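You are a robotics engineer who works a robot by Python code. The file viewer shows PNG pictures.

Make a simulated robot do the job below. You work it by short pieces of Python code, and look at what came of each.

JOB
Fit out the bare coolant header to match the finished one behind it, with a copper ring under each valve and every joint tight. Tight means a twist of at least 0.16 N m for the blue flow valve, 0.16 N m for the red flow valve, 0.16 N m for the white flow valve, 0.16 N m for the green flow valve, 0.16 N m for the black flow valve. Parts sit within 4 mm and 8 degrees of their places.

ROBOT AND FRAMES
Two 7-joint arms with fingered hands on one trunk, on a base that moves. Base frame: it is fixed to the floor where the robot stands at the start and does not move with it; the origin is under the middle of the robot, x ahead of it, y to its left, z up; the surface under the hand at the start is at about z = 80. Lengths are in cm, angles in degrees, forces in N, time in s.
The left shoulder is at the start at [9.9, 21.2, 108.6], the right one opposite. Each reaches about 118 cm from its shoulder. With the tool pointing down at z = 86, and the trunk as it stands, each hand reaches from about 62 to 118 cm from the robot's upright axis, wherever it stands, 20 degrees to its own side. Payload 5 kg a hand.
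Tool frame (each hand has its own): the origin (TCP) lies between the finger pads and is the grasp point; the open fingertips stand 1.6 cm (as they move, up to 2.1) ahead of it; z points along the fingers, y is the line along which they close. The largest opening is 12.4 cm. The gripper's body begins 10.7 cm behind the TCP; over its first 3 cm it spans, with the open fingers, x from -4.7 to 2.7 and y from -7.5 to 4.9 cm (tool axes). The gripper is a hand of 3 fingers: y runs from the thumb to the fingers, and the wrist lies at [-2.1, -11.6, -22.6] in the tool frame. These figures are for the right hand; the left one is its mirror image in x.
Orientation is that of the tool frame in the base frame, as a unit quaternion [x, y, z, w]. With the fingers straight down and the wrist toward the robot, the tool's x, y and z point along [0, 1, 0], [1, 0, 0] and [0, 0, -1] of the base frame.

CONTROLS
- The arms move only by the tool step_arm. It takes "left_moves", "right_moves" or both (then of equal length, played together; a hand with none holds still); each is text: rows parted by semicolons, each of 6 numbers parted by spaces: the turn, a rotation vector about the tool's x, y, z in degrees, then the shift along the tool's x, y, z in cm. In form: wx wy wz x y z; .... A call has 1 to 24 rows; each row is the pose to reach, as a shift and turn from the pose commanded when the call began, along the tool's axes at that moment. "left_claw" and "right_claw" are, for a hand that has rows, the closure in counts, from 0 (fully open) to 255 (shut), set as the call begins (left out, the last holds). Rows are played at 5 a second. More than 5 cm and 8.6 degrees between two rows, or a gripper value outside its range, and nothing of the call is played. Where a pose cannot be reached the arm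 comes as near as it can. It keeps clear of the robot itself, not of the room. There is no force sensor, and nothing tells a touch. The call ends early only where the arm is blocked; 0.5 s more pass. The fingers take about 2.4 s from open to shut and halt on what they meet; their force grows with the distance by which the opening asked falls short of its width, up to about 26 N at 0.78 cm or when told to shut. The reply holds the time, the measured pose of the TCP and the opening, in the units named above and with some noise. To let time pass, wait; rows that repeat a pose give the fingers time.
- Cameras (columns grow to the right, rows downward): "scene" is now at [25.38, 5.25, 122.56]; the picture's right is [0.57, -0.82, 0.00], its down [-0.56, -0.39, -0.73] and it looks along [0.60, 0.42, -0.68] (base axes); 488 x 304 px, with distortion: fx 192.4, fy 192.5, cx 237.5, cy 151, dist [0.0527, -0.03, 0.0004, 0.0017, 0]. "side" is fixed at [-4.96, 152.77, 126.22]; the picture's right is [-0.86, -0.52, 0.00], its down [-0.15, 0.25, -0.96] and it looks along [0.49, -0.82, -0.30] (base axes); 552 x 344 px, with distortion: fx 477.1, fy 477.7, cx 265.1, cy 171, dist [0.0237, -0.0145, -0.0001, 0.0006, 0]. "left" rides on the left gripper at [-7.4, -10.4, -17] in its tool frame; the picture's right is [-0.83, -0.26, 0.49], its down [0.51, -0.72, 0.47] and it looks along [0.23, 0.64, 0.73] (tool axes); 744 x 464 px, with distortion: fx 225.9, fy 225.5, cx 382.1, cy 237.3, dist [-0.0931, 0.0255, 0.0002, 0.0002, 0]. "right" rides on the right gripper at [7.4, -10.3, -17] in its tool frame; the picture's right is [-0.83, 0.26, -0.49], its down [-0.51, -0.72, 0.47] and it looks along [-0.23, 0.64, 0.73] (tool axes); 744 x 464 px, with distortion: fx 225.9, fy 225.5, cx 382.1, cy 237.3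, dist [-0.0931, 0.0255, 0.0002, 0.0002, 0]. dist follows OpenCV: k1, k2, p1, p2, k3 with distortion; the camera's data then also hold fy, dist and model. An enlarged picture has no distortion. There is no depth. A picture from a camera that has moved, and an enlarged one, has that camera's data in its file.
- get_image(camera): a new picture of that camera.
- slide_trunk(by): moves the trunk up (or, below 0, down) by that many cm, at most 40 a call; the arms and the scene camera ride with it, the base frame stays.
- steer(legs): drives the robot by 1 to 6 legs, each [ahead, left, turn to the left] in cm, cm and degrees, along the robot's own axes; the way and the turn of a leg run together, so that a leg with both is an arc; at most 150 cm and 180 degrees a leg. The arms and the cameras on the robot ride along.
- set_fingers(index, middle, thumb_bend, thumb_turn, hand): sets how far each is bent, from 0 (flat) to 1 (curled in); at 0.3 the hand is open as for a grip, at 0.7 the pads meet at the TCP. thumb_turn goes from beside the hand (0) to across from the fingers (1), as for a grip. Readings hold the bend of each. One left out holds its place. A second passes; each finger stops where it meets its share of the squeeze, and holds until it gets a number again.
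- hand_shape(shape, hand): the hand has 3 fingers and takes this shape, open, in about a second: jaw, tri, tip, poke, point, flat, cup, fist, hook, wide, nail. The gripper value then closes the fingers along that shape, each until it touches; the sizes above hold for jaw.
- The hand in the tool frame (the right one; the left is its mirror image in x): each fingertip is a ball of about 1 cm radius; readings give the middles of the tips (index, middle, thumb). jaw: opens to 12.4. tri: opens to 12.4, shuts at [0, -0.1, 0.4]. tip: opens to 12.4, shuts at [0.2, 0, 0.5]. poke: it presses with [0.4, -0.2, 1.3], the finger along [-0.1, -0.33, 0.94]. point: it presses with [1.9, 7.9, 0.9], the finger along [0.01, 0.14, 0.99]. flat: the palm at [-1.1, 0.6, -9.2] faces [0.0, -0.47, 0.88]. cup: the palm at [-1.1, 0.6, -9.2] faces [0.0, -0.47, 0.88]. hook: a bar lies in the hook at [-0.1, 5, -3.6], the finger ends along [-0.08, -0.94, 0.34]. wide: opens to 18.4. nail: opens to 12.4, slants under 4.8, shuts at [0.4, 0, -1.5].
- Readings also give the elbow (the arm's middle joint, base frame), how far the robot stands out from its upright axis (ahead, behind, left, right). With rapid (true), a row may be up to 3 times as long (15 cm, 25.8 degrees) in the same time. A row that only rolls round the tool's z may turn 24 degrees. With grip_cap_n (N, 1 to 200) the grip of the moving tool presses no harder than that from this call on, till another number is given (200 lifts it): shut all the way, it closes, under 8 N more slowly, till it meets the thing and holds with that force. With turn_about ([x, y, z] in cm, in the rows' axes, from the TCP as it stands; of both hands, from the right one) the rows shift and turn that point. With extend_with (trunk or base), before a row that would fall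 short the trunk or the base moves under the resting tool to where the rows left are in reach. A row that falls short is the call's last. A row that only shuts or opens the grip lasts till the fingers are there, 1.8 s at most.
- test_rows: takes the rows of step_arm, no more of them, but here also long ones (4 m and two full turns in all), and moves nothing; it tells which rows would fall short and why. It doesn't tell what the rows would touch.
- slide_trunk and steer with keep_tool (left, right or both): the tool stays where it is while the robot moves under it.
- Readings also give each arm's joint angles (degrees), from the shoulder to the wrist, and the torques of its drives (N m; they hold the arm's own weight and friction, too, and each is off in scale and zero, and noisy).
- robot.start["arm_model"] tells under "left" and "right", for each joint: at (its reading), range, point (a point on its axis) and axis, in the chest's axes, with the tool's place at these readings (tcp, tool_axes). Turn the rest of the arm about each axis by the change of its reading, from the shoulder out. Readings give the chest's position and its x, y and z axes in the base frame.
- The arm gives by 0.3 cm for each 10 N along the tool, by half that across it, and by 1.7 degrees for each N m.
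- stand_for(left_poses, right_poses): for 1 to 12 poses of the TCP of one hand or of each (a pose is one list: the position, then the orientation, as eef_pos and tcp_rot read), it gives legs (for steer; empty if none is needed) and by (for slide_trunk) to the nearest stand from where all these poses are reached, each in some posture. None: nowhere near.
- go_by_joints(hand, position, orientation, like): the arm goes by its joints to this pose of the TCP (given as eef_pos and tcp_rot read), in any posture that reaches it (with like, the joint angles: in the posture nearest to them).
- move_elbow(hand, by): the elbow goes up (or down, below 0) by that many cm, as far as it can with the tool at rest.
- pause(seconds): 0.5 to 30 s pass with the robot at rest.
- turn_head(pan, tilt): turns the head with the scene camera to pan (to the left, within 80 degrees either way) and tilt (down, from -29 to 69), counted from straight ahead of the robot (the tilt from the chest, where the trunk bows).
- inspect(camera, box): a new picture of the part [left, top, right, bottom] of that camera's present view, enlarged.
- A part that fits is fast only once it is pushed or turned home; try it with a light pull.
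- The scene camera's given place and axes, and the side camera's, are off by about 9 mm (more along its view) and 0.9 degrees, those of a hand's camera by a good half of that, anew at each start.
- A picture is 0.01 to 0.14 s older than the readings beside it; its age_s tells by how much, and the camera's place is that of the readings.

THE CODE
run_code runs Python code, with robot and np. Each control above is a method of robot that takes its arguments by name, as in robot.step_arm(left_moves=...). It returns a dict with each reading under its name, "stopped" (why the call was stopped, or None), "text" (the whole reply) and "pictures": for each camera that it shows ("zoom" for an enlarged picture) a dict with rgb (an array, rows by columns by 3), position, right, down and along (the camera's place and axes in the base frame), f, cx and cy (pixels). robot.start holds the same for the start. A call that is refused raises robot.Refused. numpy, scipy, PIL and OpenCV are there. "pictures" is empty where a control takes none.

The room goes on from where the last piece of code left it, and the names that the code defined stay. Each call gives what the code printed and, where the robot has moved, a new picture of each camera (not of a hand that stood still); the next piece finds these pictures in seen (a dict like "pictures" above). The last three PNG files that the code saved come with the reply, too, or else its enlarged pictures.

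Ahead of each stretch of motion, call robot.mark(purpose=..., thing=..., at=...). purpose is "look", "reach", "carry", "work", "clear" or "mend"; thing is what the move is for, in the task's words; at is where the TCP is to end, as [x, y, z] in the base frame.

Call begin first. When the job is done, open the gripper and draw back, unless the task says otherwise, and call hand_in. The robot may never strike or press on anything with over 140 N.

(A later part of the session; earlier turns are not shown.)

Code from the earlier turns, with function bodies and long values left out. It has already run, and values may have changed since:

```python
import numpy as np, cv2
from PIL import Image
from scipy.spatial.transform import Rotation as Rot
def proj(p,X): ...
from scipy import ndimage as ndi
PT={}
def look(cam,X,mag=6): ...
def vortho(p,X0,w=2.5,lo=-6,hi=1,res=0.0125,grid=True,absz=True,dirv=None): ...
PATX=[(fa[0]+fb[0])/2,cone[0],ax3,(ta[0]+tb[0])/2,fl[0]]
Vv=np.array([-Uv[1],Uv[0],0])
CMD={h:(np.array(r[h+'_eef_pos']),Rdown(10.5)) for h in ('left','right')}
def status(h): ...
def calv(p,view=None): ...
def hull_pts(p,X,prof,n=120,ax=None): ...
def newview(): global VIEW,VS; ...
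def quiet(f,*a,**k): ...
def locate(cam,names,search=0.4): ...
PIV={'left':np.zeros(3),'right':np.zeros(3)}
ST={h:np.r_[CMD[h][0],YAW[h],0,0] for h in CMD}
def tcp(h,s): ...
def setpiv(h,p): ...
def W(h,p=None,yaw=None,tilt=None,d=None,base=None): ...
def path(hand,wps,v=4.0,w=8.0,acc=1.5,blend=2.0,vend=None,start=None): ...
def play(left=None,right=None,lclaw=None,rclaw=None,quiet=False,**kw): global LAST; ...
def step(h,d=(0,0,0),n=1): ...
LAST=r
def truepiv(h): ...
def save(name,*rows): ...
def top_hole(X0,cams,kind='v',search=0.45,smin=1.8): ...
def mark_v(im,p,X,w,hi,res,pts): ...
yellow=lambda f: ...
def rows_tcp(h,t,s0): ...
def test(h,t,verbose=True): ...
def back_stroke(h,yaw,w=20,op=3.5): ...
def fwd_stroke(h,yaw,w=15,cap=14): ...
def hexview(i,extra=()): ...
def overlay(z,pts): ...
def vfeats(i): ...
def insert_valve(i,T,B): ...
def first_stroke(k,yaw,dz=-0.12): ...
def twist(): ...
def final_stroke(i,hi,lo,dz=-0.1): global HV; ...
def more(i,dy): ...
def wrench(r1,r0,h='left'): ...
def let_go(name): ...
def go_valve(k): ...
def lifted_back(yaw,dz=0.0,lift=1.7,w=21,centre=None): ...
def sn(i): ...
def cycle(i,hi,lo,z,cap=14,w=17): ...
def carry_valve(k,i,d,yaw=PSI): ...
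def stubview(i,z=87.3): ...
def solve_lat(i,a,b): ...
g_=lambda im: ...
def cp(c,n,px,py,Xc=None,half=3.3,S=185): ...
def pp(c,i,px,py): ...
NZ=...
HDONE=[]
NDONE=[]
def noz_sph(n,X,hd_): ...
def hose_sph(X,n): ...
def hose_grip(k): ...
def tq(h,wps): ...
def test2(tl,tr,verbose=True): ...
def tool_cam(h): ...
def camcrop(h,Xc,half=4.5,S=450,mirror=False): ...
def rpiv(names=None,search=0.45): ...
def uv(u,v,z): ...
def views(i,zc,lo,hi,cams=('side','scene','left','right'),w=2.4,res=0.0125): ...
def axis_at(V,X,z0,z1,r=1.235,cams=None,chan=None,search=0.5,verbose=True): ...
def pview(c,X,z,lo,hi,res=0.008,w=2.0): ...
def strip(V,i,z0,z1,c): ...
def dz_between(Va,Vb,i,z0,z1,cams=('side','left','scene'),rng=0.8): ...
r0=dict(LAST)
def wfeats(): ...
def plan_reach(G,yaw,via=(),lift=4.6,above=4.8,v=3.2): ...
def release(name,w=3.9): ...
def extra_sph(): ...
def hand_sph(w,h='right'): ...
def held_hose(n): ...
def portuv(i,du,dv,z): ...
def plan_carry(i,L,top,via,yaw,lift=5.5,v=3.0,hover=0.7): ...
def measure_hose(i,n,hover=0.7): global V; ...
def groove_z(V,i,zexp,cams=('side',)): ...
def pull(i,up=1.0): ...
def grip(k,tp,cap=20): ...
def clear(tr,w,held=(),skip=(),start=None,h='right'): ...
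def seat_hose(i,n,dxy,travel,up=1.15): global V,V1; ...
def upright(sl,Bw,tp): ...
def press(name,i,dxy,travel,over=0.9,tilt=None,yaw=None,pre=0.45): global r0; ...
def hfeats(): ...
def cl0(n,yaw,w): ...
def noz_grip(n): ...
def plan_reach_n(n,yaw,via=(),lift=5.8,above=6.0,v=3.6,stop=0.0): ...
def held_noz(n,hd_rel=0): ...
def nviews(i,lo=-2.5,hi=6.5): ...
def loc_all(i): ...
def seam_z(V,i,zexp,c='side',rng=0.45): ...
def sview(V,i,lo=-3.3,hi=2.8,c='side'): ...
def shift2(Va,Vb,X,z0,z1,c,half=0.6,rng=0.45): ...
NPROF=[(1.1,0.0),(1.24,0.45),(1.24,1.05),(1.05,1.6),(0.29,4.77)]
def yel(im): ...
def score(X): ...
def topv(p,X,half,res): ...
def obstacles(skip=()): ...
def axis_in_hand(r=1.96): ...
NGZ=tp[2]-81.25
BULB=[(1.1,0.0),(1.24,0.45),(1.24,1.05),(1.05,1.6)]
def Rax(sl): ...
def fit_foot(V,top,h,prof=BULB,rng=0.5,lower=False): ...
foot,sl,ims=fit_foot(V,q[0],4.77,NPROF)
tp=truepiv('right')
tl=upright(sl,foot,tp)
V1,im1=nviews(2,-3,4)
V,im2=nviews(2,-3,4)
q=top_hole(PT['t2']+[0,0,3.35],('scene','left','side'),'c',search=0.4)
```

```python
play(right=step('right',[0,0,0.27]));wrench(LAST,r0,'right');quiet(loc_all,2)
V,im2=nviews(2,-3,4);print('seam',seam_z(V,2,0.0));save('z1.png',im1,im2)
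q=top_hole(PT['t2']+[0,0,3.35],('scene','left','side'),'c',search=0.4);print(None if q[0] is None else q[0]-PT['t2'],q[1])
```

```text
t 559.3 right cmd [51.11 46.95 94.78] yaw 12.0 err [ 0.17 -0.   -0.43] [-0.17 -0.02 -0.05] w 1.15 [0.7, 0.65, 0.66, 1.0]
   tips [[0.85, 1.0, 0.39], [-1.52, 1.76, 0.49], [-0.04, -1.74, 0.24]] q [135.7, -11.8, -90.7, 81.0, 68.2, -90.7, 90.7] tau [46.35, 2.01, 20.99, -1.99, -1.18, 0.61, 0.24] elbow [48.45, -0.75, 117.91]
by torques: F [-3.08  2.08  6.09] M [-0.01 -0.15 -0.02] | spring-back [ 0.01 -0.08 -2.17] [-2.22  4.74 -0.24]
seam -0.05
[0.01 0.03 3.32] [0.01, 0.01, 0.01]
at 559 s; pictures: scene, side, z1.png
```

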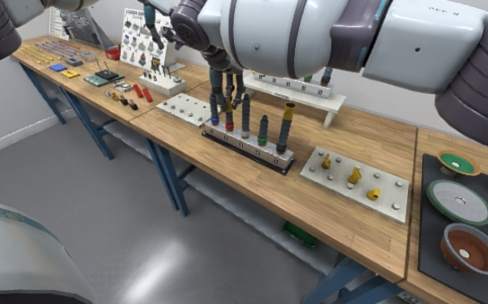

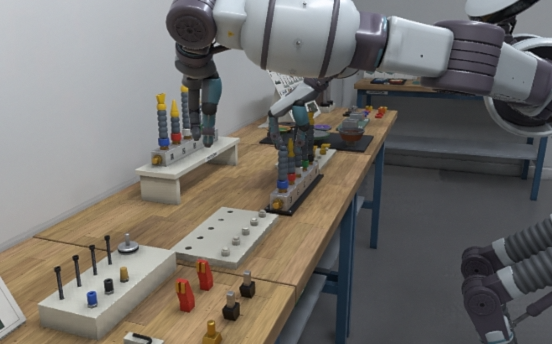

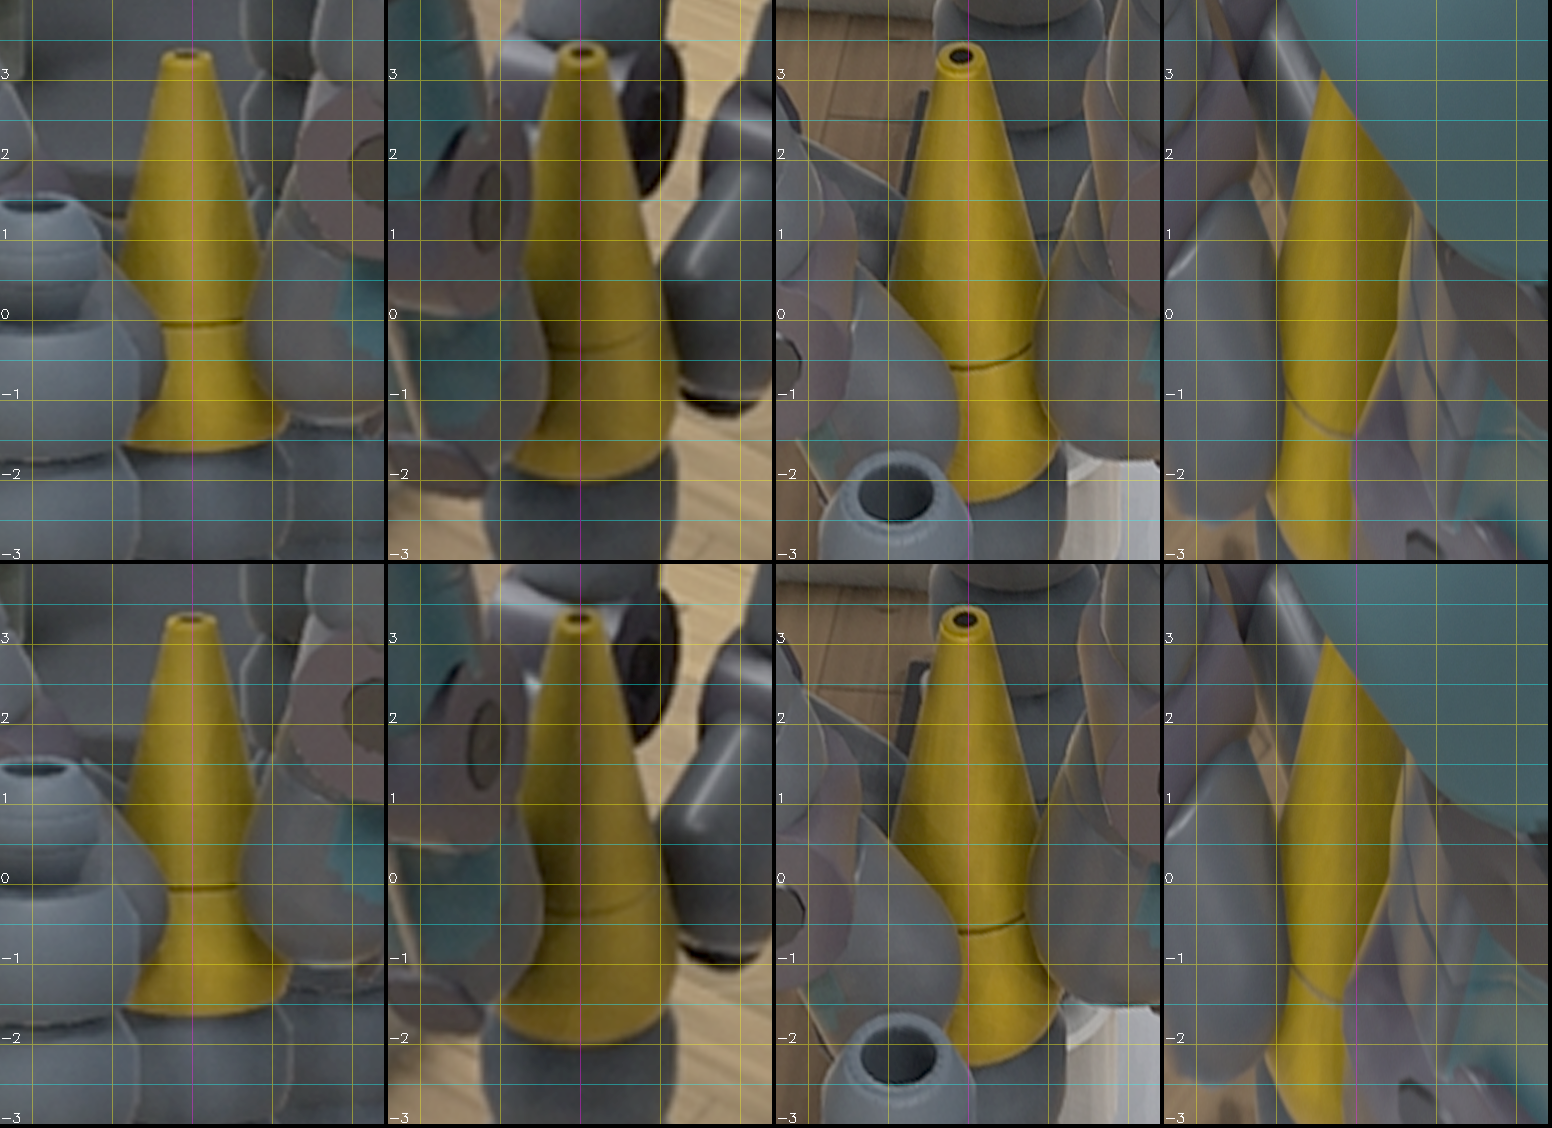

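```python
def dark_z(p,X,zexp,rng=0.35,half=0.35):
    s=vortho(p,np.r_[X[:2],0],half,zexp-rng,zexp+rng,0.005,grid=False).astype(float)[...,0].mean(1);s=ndi.gaussian_filter1d(s,5)-ndi.gaussian_filter1d(s,28)
    return float(zexp+rng-0.005*s.argmin())
newview();quiet(locate,'scene',['t1','t3','t4','c2','c3']);quiet(locate,'left',['t1','t3'])
q=top_hole(np.r_[PATX[1][:2]+[0.3,0.17],105.7],('scene','left','side','right'),'c',search=0.6);print('pattern cone tip',q)
PC=q[0];ims=[]
for nm,X,t_ in (('pattern',PC,PC[2]-3.35),('ours',PT['t2'],PT['t2'][2])):
    for c in ('side','left','scene'):
        p=calv(look(c,np.r_[X[:2],t_]));el=np.arctan2(p['position'][2]-t_,np.linalg.norm(X[:2]-p['position'][:2]))
        s=dark_z(p,X,t_+0.25-1.03*np.tan(el));g=dark_z(p,X,t_-2.8-1.08*np.tan(el));g2=dark_z(p,X,t_-4.3-1.08*np.tan(el))
        print(nm,c,'elev %.0f'%np.degrees(el),'seam-groove %.3f'%(s-g),'seam-groove2 %.3f'%(s-g2),'seam %.3f'%(s+1.03*np.tan(el)-t_))
        if c!='scene': ims.append(g_(vortho(p,np.r_[X[:2],t_],1.9,-5,3.8,0.0085,absz=False)))
save('z1.png',ims)
```

```text
pattern cone tip (array([ 83.92,  53.3 , 105.79]), [0.0, 0.0])
pattern side elev 10 seam-groove 3.099 seam-groove2 4.549 seam 0.265
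pattern left elev 20 seam-groove 3.168 seam-groove2 4.633 seam 0.280
pattern scene elev 15 seam-groove 3.294 seam-groove2 4.759 seam 0.135
ours side elev 15 seam-groove 3.028 seam-groove2 4.493 seam 0.225
ours left elev 37 seam-groove 3.147 seam-groove2 4.867 seam 0.185
ours scene elev 30 seam-groove 3.144 seam-groove2 4.634 seam 0.225
at 559 s; pictures: z1.png
```

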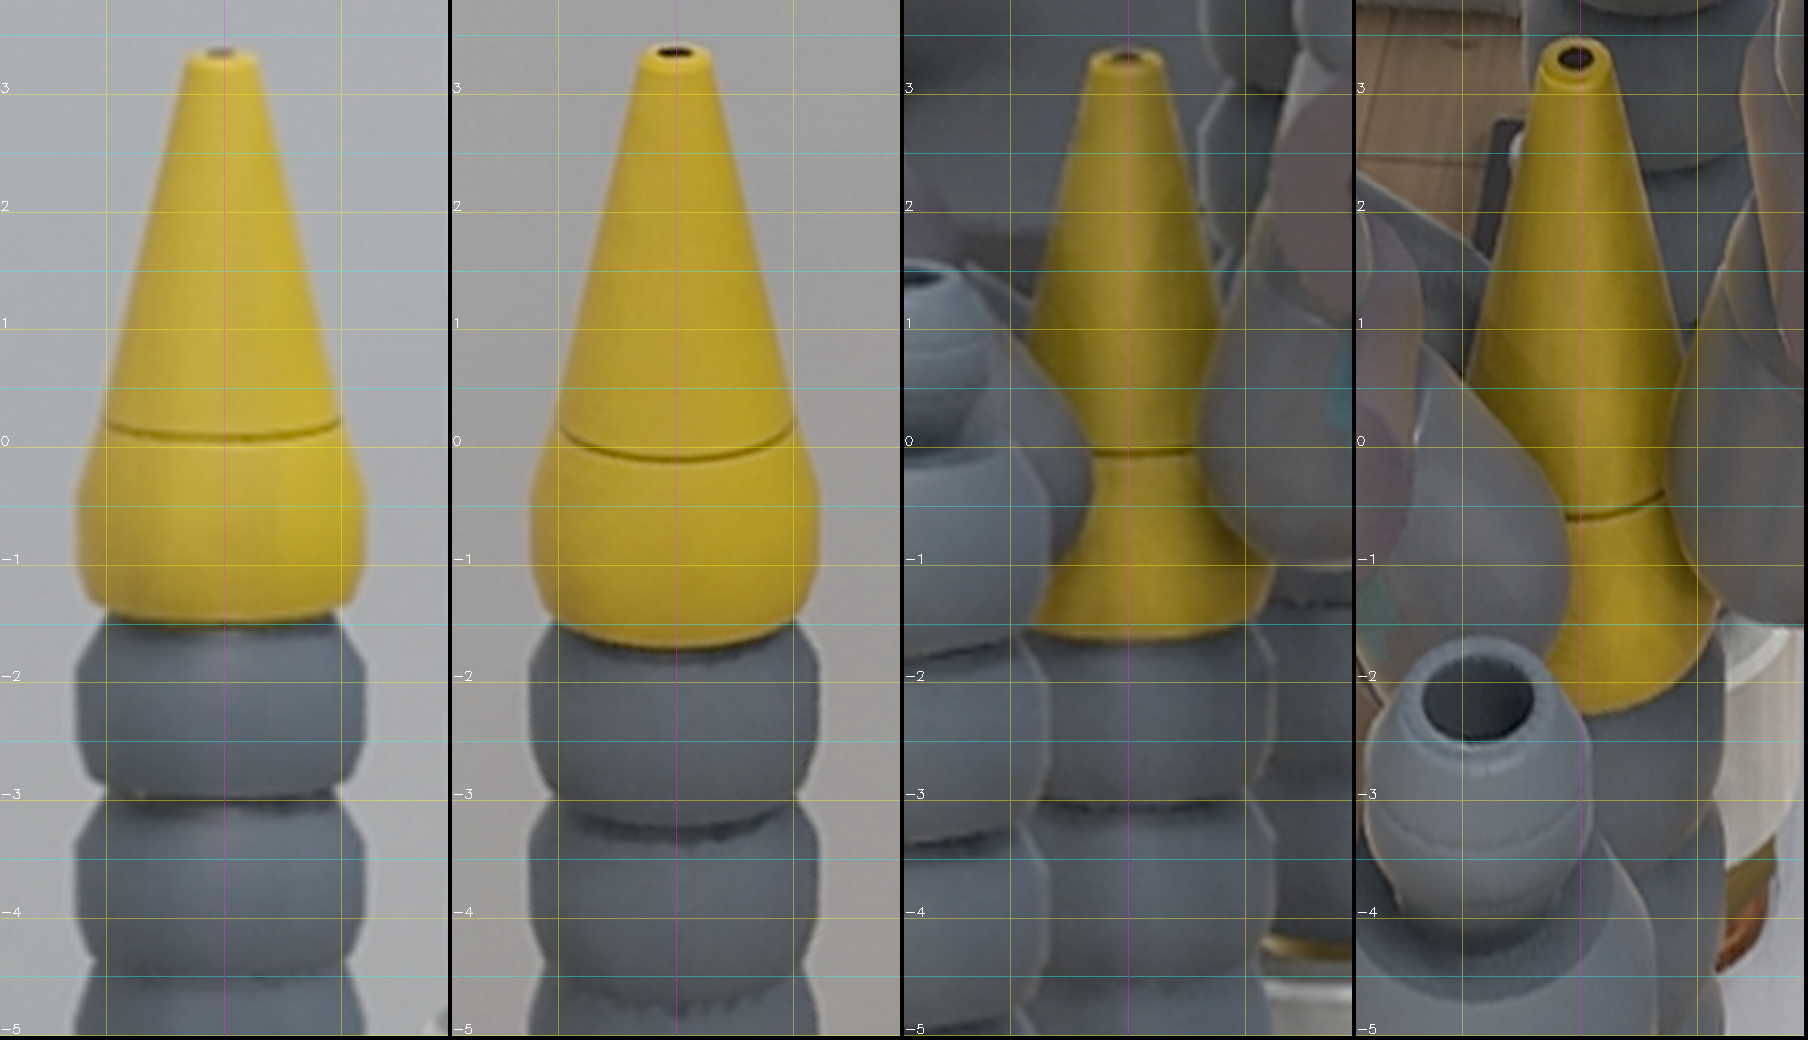

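```python
release('cone nozzle',3.5);status('right')
def nz_check(i,h=None):
    quiet(loc_all,i);X=PT['t%d'%i];t_=X[2];p=calv(look('side',X));el=np.arctan2(p['position'][2]-t_,np.linalg.norm(X[:2]-p['position'][:2]))
    s=dark_z(p,X,t_+0.25-1.03*np.tan(el));g=dark_z(p,X,t_-2.8-1.08*np.tan(el));g2=dark_z(p,X,t_-4.3-1.08*np.tan(el))
    print(i,'seam-groove %.3f'%(s-g),'seam-groove2 %.3f'%(s-g2),'seam %.3f'%(s+1.03*np.tan(el)-t_))
    return g_(vortho(p,X,1.9,-5,3.8,0.0085,absz=False))
a=nz_check(2);b=nz_check(5)
q=top_hole(PT['t2']+[0,0,3.35],('scene','left','side'),'c',search=0.4);print(None if q[0] is None else q[0]-PT['t2'],q[1])
save('z1.png',[ims[0],ims[2],a,b])
```

```text
t 560.8 right cmd [51.11 46.95 94.78] yaw 12.0 err [-0.02  0.08 -0.1 ] [-0.09  0.08  0.11] w 3.71 [0.59, 0.59, 0.58, 1.0]
   tips [[0.89, 2.75, 0.37], [-1.45, 2.81, 0.5], [-0.01, -2.78, 0.36]] q [135.8, -11.8, -90.5, 80.9, 68.3, -90.7, 90.7] tau [42.99, 3.5, 17.29, -2.06, -0.97, -0.1, 0.08] elbow [48.44, -0.22, 118.22]
2 seam-groove 3.048 seam-groove2 4.488 seam 0.235
5 seam-groove 2.550 seam-groove2 4.280 seam -0.095
[ 0.01 -0.01  3.32] [0.01, 0.01, 0.01]
at 561 s; pictures: scene, right, side, z1.png
```

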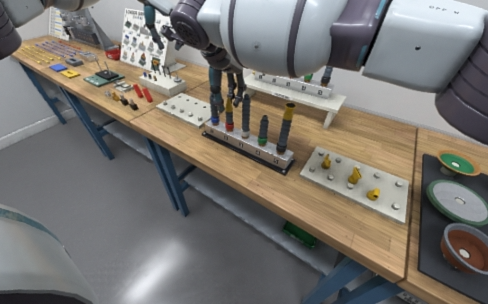

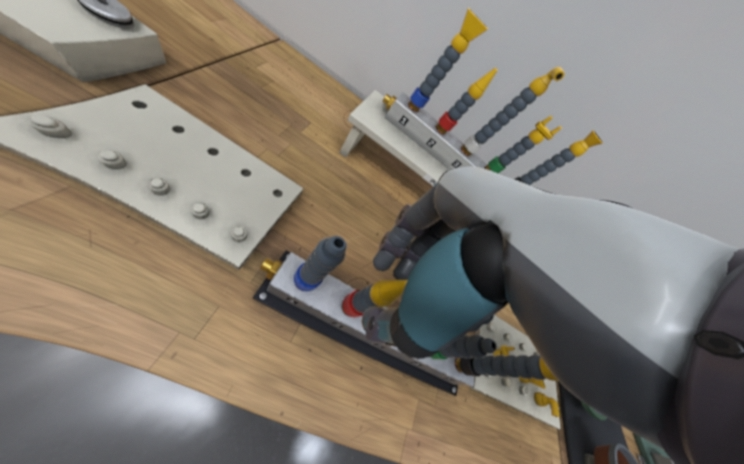

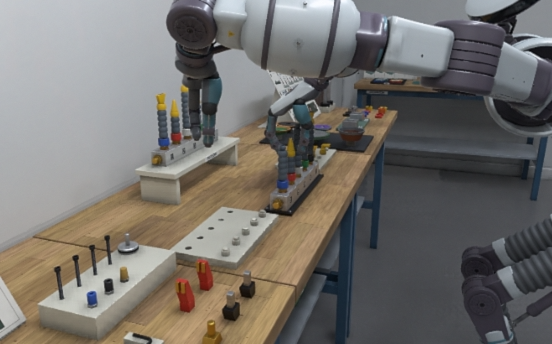

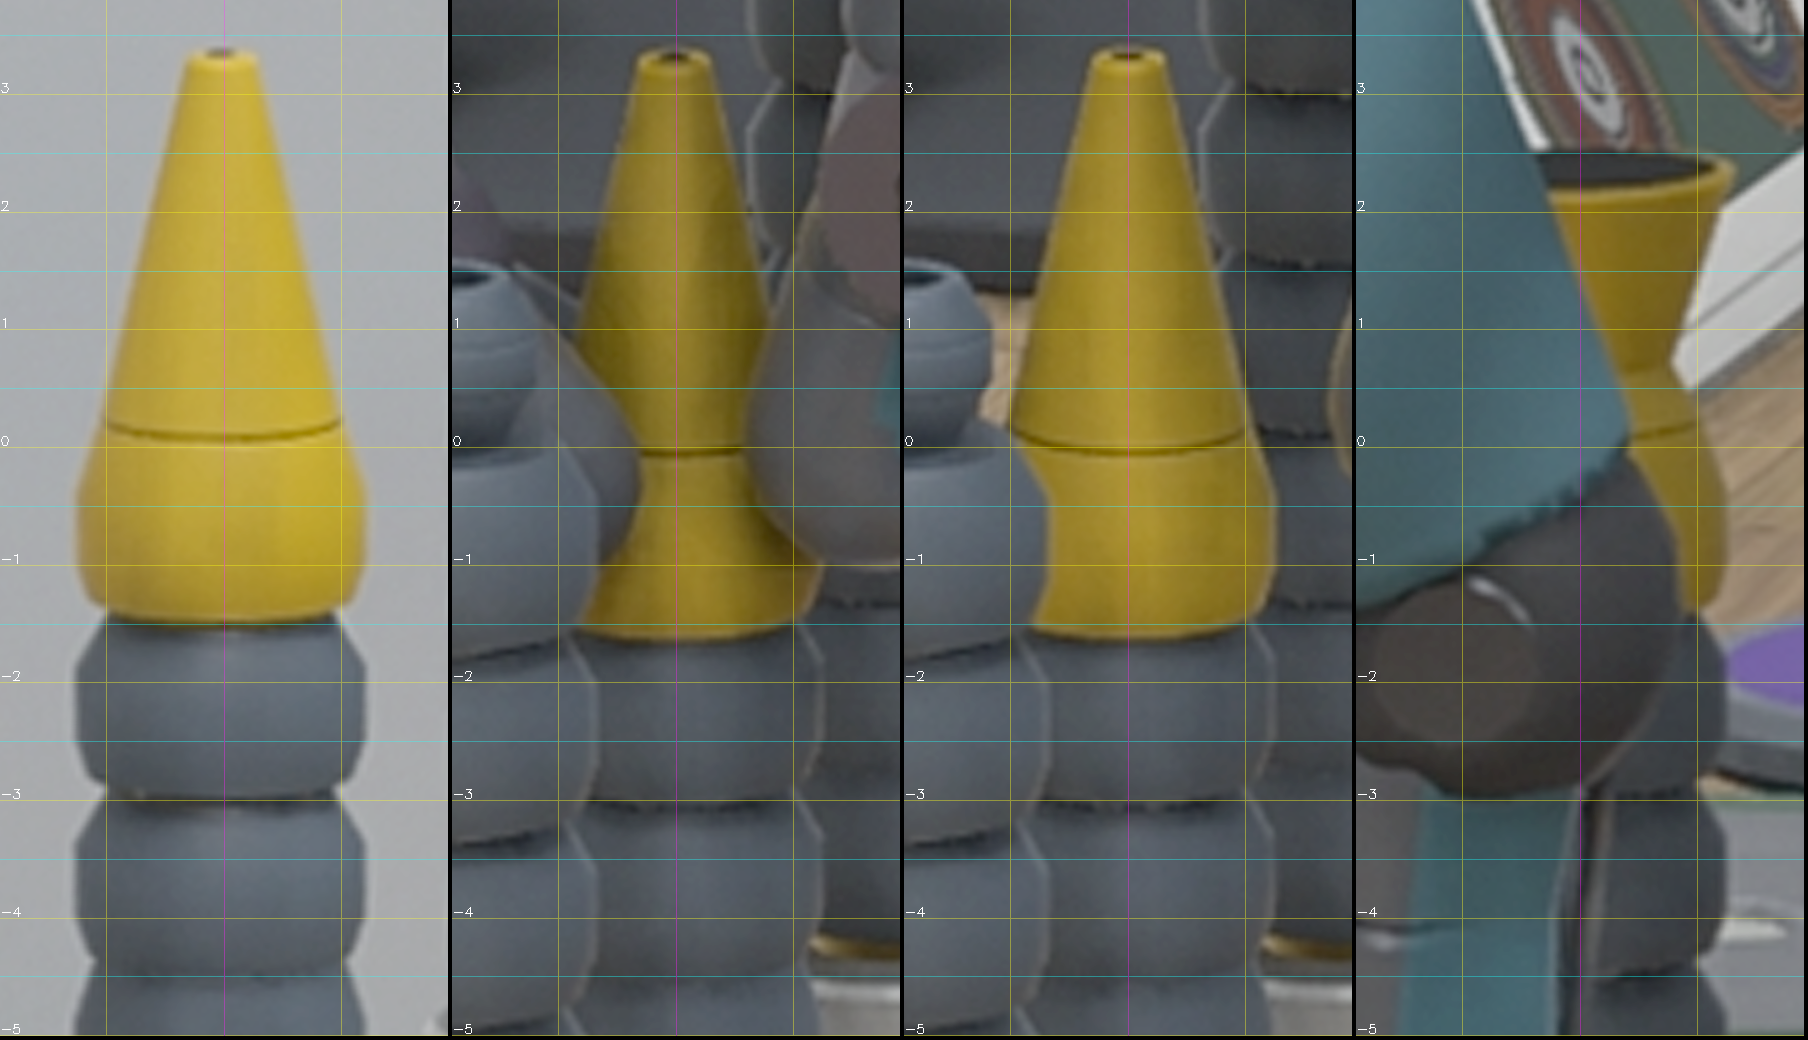

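```python
newview();quiet(locate,'scene',['t1','t3','t4','c2','c3']);quiet(locate,'left',['t1','t3'])
def prof(p,X,z0,z1,r,half=0.3):
    """brightness along the front of a cylinder of radius r, by true height"""
    d=np.array(X[:2])-p['position'][:2];d/=np.linalg.norm(d);zs=np.arange(z0,z1,0.005);out=[]
    for a in np.linspace(-half,half,9)/r:
        e=-(d*np.cos(a)+np.array([d[1],-d[0]])*np.sin(a))*r
        uvp=proj(p,np.c_[np.tile(X[:2]+e,(len(zs),1)),zs]);out.append(np.stack([ndi.map_coordinates(p['rgb'][...,k].astype(float),[uvp[:,1],uvp[:,0]],order=3) for k in range(3)],-1))
    return zs,np.mean(out,0)
import matplotlib;matplotlib.use('Agg');import matplotlib.pyplot as plt
fig,axs=plt.subplots(3,1,figsize=(16,11))
PX1=PC+6.405*Vv
for nm,X,dz in (('pattern',PX1,8.3),('ours',PT['w1'],0)):
    p=calv(look('side',np.r_[X[:2],89.5+dz]))
    z,f=prof(p,X,85+dz,88.3+dz,1.48);axs[0].plot(z-dz,f[:,2]/f[:,2].max(),label=nm)
    z,f=prof(p,X,87.7+dz,93+dz,1.08);axs[1].plot(z-dz,f[:,1]/f[:,1].mean(),label=nm)
for nm,X,dz in (('pattern',PC,8.3),('ours',PT['w2'],0)):
    p=calv(look('side',np.r_[X[:2],93+dz]))
    z,f=prof(p,X,89+dz,95+dz,1.06);axs[2].plot(z-dz,np.log(f[:,0]/f[:,0].mean()),label=nm)
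for a in axs: a.grid();a.legend();a.xaxis.set_major_locator(matplotlib.ticker.MultipleLocator(0.2))
plt.tight_layout();plt.savefig('z1.png',dpi=110)
print('hose2 push->pull',shift2(V1,V,PT['t2'],PT['t2'][2]-4.8,PT['t2'][2]-2.2,'side',0.6))
```

```text
Traceback (most recent call last):
  File "code183", line 9, in <module>
    import matplotlib;matplotlib.use('Agg');import matplotlib.pyplot as plt
    ^^^^^^^^^^^^^^^^^
ModuleNotFoundError: No module named 'matplotlib'
at 561 s; pictures: 3618_zoom.png, 3619_zoom.png, 3620_zoom.png
```

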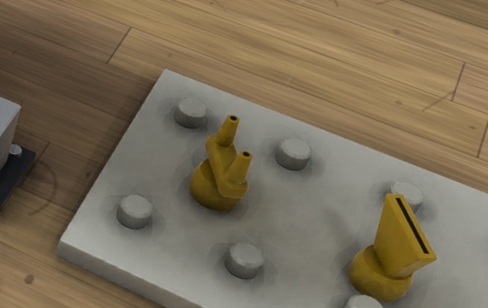

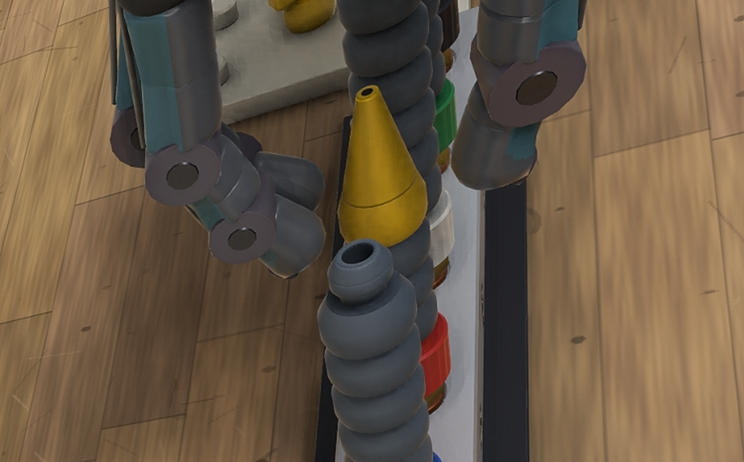

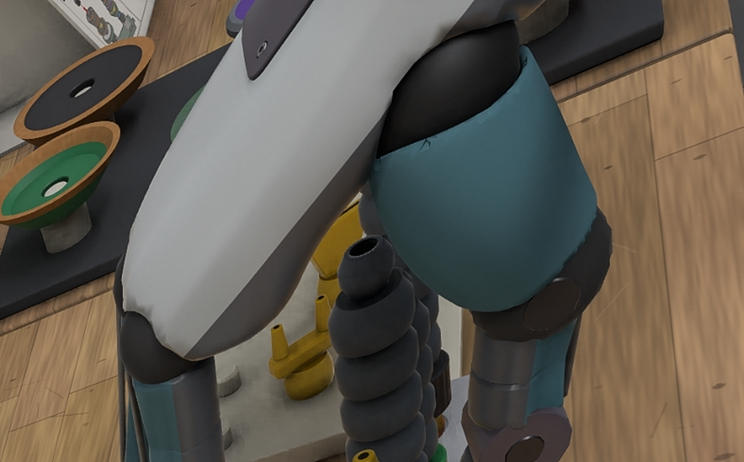

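```python
def plot(curves,W_=1800,H_=380):
    im=np.full((H_,W_,3),255,np.uint8);z0,z1=curves[0][0][0],curves[0][0][-1]
    for z in np.arange(np.ceil(z0*5)/5,z1,0.2):
        x=int((z-z0)/(z1-z0)*W_);cv2.line(im,(x,0),(x,H_),(220,220,220));cv2.putText(im,'%.1f'%z,(x-14,H_-4),0,0.4,(0,0,0),1)
    for (z,f),col in zip(curves,((255,0,0),(0,0,255))):
        f=(f-f.min())/(f.max()-f.min());cv2.polylines(im,[np.c_[(z-z0)/(z1-z0)*W_,(H_-25)*(1-f)+5].astype(np.int32)],False,col,1,cv2.LINE_AA)
    return im
PX1=PC+6.405*Vv;c0,c1,c2=[],[],[]
for nm,X,dz in (('pattern',PX1,8.3),('ours',PT['w1'],0)):
    p=calv(look('side',np.r_[X[:2],89.5+dz]))
    z,f=prof(p,X,84.6+dz,88.3+dz,1.48);c0.append((z-dz,f[:,2]))
    z,f=prof(p,X,87.7+dz,93.3+dz,1.08);c1.append((z-dz,np.clip(f[:,1],0,130)))
for nm,X,dz in (('pattern',PC,8.3),('ours',PT['w2'],0)):
    p=calv(look('side',np.r_[X[:2],93+dz]))
    z,f=prof(p,X,89+dz,95+dz,1.06);c2.append((z-dz,np.log(f[:,0])))
save('z1.png',[plot(c0)],[plot(c1)],[plot(c2)])
print('hose2 push->pull',shift2(V1,V,PT['t2'],PT['t2'][2]-4.8,PT['t2'][2]-2.2,'side',0.6))
```

```text
hose2 push->pull (np.float64(0.0), np.float64(0.005), 0.99)
at 561 s; pictures: z1.png
```

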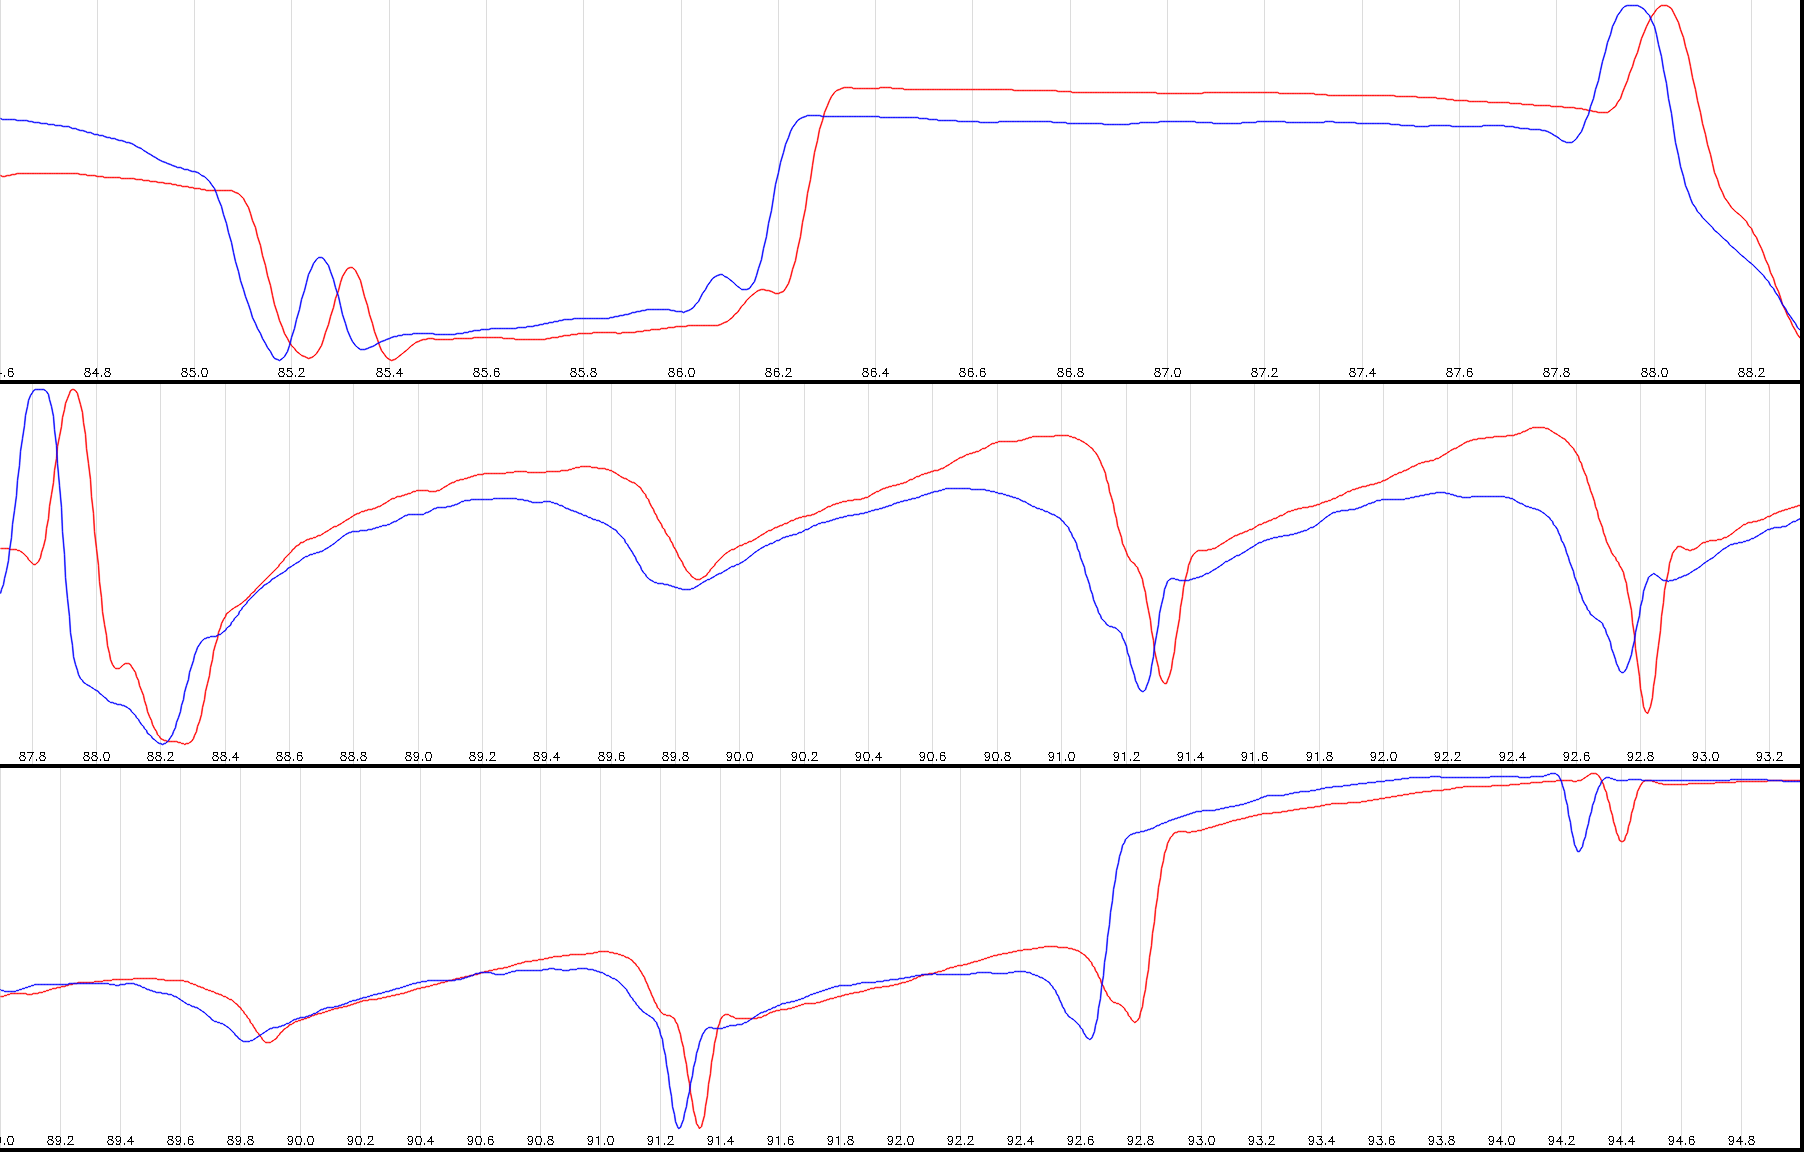

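```python
setpiv('right',[-0.36,-0.05,0.45]);quiet(loc_all,2);tp=truepiv('right');print(tp-PT['t2'])
VC,_=nviews(2,-3,4)
m=PT['t2']+[0,0,-0.45]-tp
robot.mark(purpose='mend',thing='cone nozzle',at=list(CMD['right'][0]+m))
play(right=path('right',[W('right',d=m,tilt=(0,0))],v=0.5,w=2.5,acc=0.4,vend=0.25),quiet=True);r0=dict(LAST)
play(right=step('right'),rclaw=255,grip_cap_n=5)
quiet(loc_all,2);print(truepiv('right')-PT['t2']);wrench(LAST,r0,'right')
q=top_hole(PT['t2']+[0,0,3.35],('scene','left','side'),'c',search=0.4);print(None if q[0] is None else q[0]-PT['t2'],q[1])
play(right=path('right',[W('right',d=[0,0,0.35])],v=0.2,acc=0.2,vend=0.15));wrench(LAST,r0,'right')
a=nz_check(2);print(truepiv('right')-PT['t2'])
q=top_hole(PT['t2']+[0,0,3.45],('scene','left','side'),'c',search=0.5);print(None if q[0] is None else q[0]-PT['t2'],q[1])
save('z1.png',[a])
```

```text
[-0.38  0.25  0.3 ]
t 563.7 right cmd [51.46 46.69 94.04] yaw 12.0 err [ 0.05  0.05 -0.21] [0.   0.   0.09] w 1.4 [0.66, 0.67, 0.64, 1.0]
   tips [[0.88, 1.5, 0.55], [-1.62, 1.56, 0.55], [0.06, -2.07, 0.4]] q [135.9, -10.7, -92.2, 84.8, 63.6, -89.6, 94.7] tau [43.48, 3.39, 17.87, -2.63, -1.18, -0.23, 0.11] elbow [49.05, -1.01, 118.08]
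[ 0.02 -0.03 -0.43]
by torques: F [ 0.18 -1.11  1.1 ] M [0.21 0.08 0.13] | spring-back [0.02 0.02 0.  ] [0.   0.   0.07]
[ 0.02 -0.    3.32] [0.01, 0.01, 0.01]
t 564.5 right cmd [51.46 46.69 94.39] yaw 12.0 err [ 0.1   0.02 -0.38] [0.   0.   0.02] w 1.39 [0.66, 0.67, 0.64, 1.0]
   tips [[0.88, 1.5, 0.55], [-1.62, 1.56, 0.55], [0.06, -2.07, 0.4]] q [135.9, -10.7, -92.0, 84.8, 63.7, -89.7, 94.6] tau [45.65, 3.92, 19.77, -3.07, -1.89, -0.21, 0.18] elbow [49.08, -1.41, 118.69]
by torques: F [ 0.36 -1.1   4.83] M [ 0.31 -0.13  0.13] | spring-back [ 0.07 -0.01  0.18] [0. 0. 0.]
2 seam-groove 3.048 seam-groove2 4.513 seam 0.240
[ 0.01 -0.01 -0.3 ]
[0.02 0.   3.32] [0.01, 0.01, 0.0]
at 565 s; pictures: scene, right, side, z1.png
```

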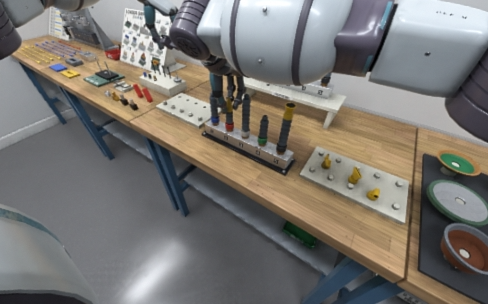

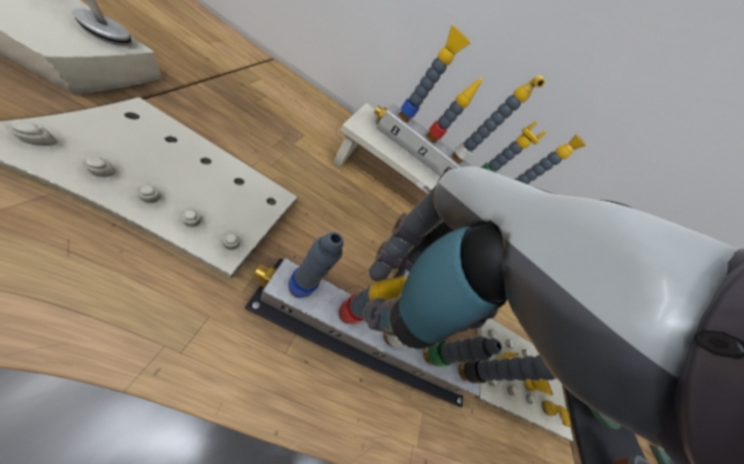

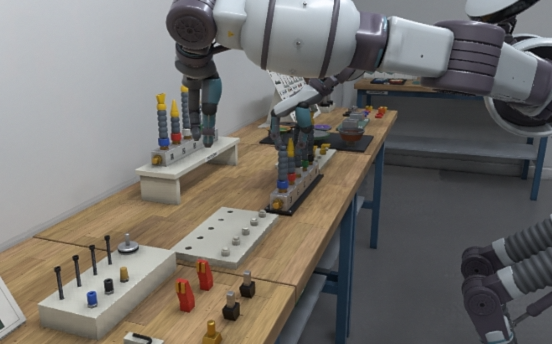

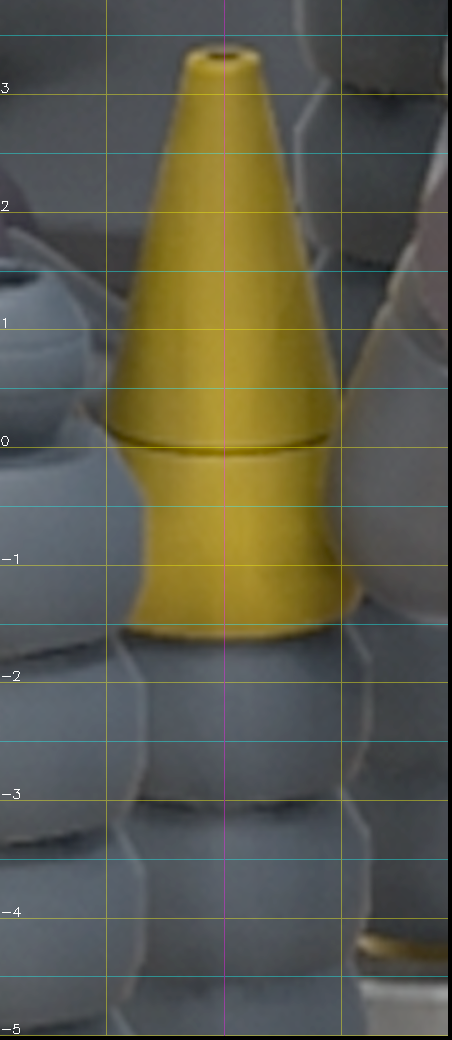

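```python
NDONE.append(2);PT['c4']=PT['t2']+[0.01,0,3.32]
def wfeats(): return ['t%d'%i for i in HDONE if i not in NDONE]+['c4']
release('cone nozzle',3.5)
print([(y,min(cl0('flat',y,3.4),cl0('flat',y,1.5))) for y in range(-50,-19,4)])
tr=plan_reach_n('flat',-34,via=[W('right',p=portuv(3,1.0,0,103.0),tilt=(0,0)),W('right',p=portuv(5,2.0,-3.0,103.2),yaw=-5,tilt=(0,0))],lift=7.5,above=3.2,stop=4.6,v=3.8)
print(len(tr),test('right',tr+[W('right',d=[0,0,-4.6],base=tr[-1])]));c=clear(tr,3.5);clear([W('right',d=[0,0,-4.6],base=tr[-1])],3.5,start=tr[-1])
def look_noz(n):
    global tp
    newview();quiet(locate,'scene',wfeats()+hfeats());quiet(locate,'right',hfeats()+wfeats());tp=truepiv('right')
    print('to grip',tp-noz_grip(n),'true-cmd',tp-ST['right'][:3])
    Z={c:calv(look(c,NZ[n]+[0,0,2])) for c in ('scene','right')}
    o=axis_at(Z,NZ[n],81.8,82.2,r=1.24,chan=yellow)
    save('z1.png',[g_(vortho(Z[c],NZ[n],2.6,-2.5,6,0.0125)) for c in Z]+[g_(look('right',tp-[0,0,2],4)['rgb'])]);return o
if c>0.3:
    robot.mark(purpose='reach',thing='flat nozzle',at=list(tcp('right',tr[-1])[0]-[0,0,4.6]))
    play(right=tr);o=look_noz('flat')
```

```text
[(-50, 0.98), (-46, 0.88), (-42, 0.77), (-38, 0.66), (-34, 0.55), (-30, 0.44), (-26, 0.33), (-22, 0.18)]
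22 True
clear: [((0.44, 0, 'hand'), 'N2'), ((0.9, 0, 'hand'), 'H2'), ((0.97, 10, 'hand'), 'N5'), ((1.75, 21, 'hand'), 'flat')]
clear: [((0.49, 0, 'hand'), 'flat'), ((0.66, 0, 'hand'), 'peg7'), ((1.5, 0, 'hand'), 'peg2'), ((1.64, 0, 'hand'), 'peg6')]
t 570.6 right cmd [63.34  8.69 87.67] yaw -34.0 err [ 0.08  0.08 -0.05] [0.05 0.15 0.21] w 3.29 [0.58, 0.59, 0.59, 1.0]
   tips [[0.92, 2.68, 0.55], [-1.56, 2.73, 0.46], [0.0, -2.91, 0.34]] q [138.7, 24.2, -104.6, 110.9, 69.8, -101.0, 129.1] tau [44.3, -0.98, 16.96, -1.59, -1.0, -0.82, 0.14] elbow [52.66, -30.16, 119.19]
to grip [0.08 0.12 4.77] true-cmd [-0.13  0.16  0.11]
z 82.0 {'scene': np.float64(-0.01), 'right': np.float64(-0.01)} -> [0.01 0.01] res [0. 0.]
at 571 s; pictures: scene, right, side, z1.png
```

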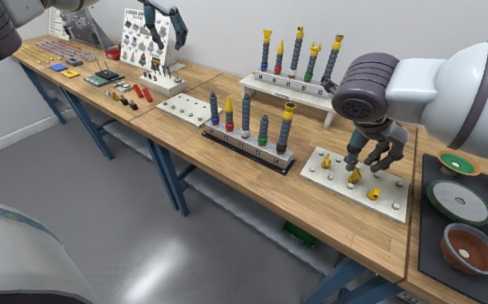

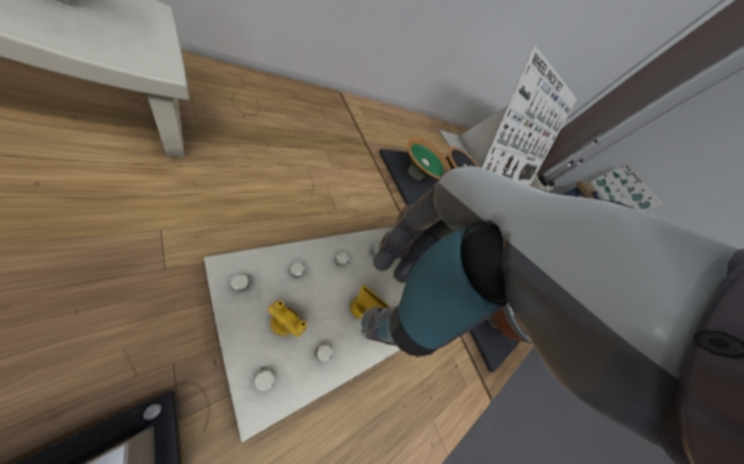

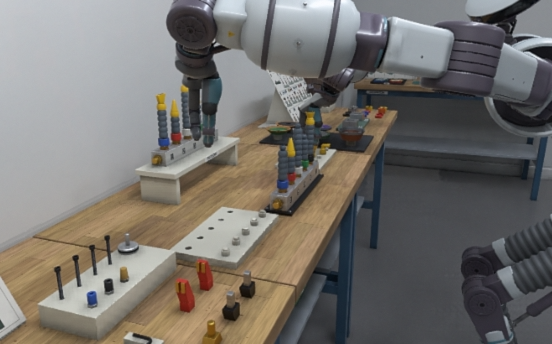

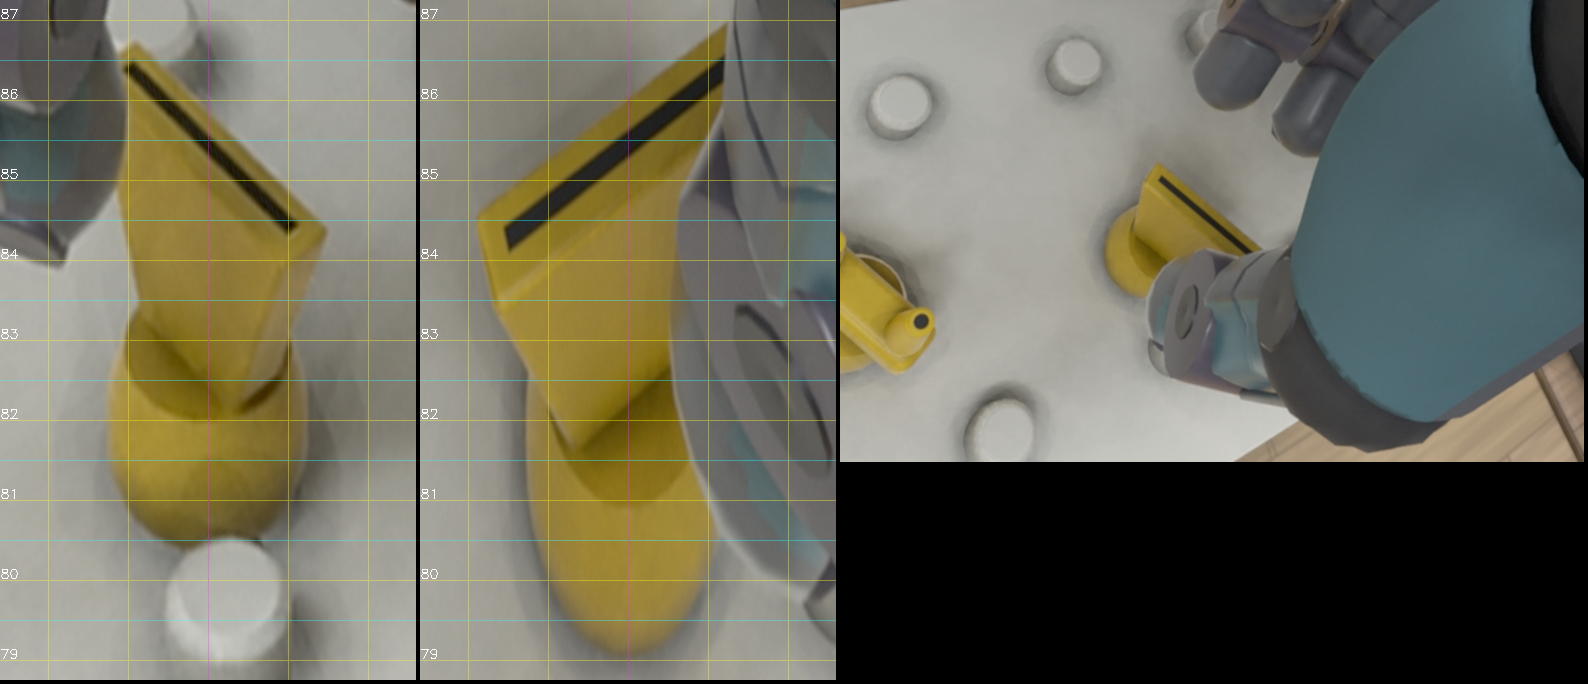

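```python
def down_and_grip(n,tp,w,dz=0.04):
    global NGZ
    m=noz_grip(n)+[0,0,dz]-tp;m[2]=max(m[2],82.56+0.0-ST['right'][2])
    tr=path('right',[W('right',d=m*[1,1,0.35]),W('right',d=m)],v=1.4,acc=0.7,vend=0.3);clear(tr,w)
    play(right=tr,quiet=True)
    o=look_noz(n)
    return o
o=down_and_grip('flat',tp,3.3);status('right')
if np.abs((tp-noz_grip('flat'))[:2]).max()<0.22 and abs(tp[2]-82.58)<0.16:
    play(right=step('right'),rclaw=255,grip_cap_n=20)
    im0=np.array(Image.open('z1.png'));o=look_noz('flat');save('z1.png',[im0],[np.array(Image.open('z1.png'))]);print(axis_in_hand())
```

```text
clear: [((0.37, 6, 'hand'), 'flat'), ((0.48, 6, 'hand'), 'peg7'), ((1.63, 6, 'hand'), 'peg2'), ((1.75, 6, 'hand'), 'peg6'), ((1.92, 6, 'hand'), 'elbow')]
to grip [-0.04 -0.06  0.06] true-cmd [-0.17  0.1   0.06]
z 82.0 {'scene': np.float64(0.07), 'right': np.float64(-0.01)} -> [ 0.03 -0.07] res [ 0. -0.]
t 572.3 right cmd [63.26  8.57 83.01] yaw -34.0 err [ 0.12  0.13 -0.15] [0.05 0.15 0.21] w 3.29 [0.58, 0.59, 0.59, 1.0]
   tips [[0.92, 2.68, 0.55], [-1.56, 2.73, 0.46], [0.0, -2.91, 0.34]] q [135.6, 23.8, -107.0, 110.9, 66.4, -99.1, 131.1] tau [44.65, -1.83, 17.02, -1.12, -0.95, -0.84, 0.09] elbow [53.33, -29.4, 117.18]
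t 573.8 right cmd [63.26  8.57 83.01] yaw -34.0 err [ 0.11  0.13 -0.12] [0.05 0.15 0.21] w 1.36 [0.65, 0.65, 0.66, 1.0]
   tips [[0.92, 1.84, 0.58], [-1.53, 1.83, 0.44], [0.19, -1.55, 0.4]] q [135.6, 23.8, -107.0, 110.9, 66.4, -99.1, 131.1] tau [43.9, -1.98, 16.65, -1.01, -0.97, -0.83, 0.12] elbow [53.34, -29.3, 117.1]
to grip [-0.03 -0.04  0.02] true-cmd [-0.16  0.12  0.02]
z 82.0 {'scene': np.float64(0.16), 'right': np.float64(-0.22)} -> [ 0.28 -0.15] res [0. 0.]
[-0.3   0.33  1.94]
at 574 s; pictures: scene, right, side, z1.png
```

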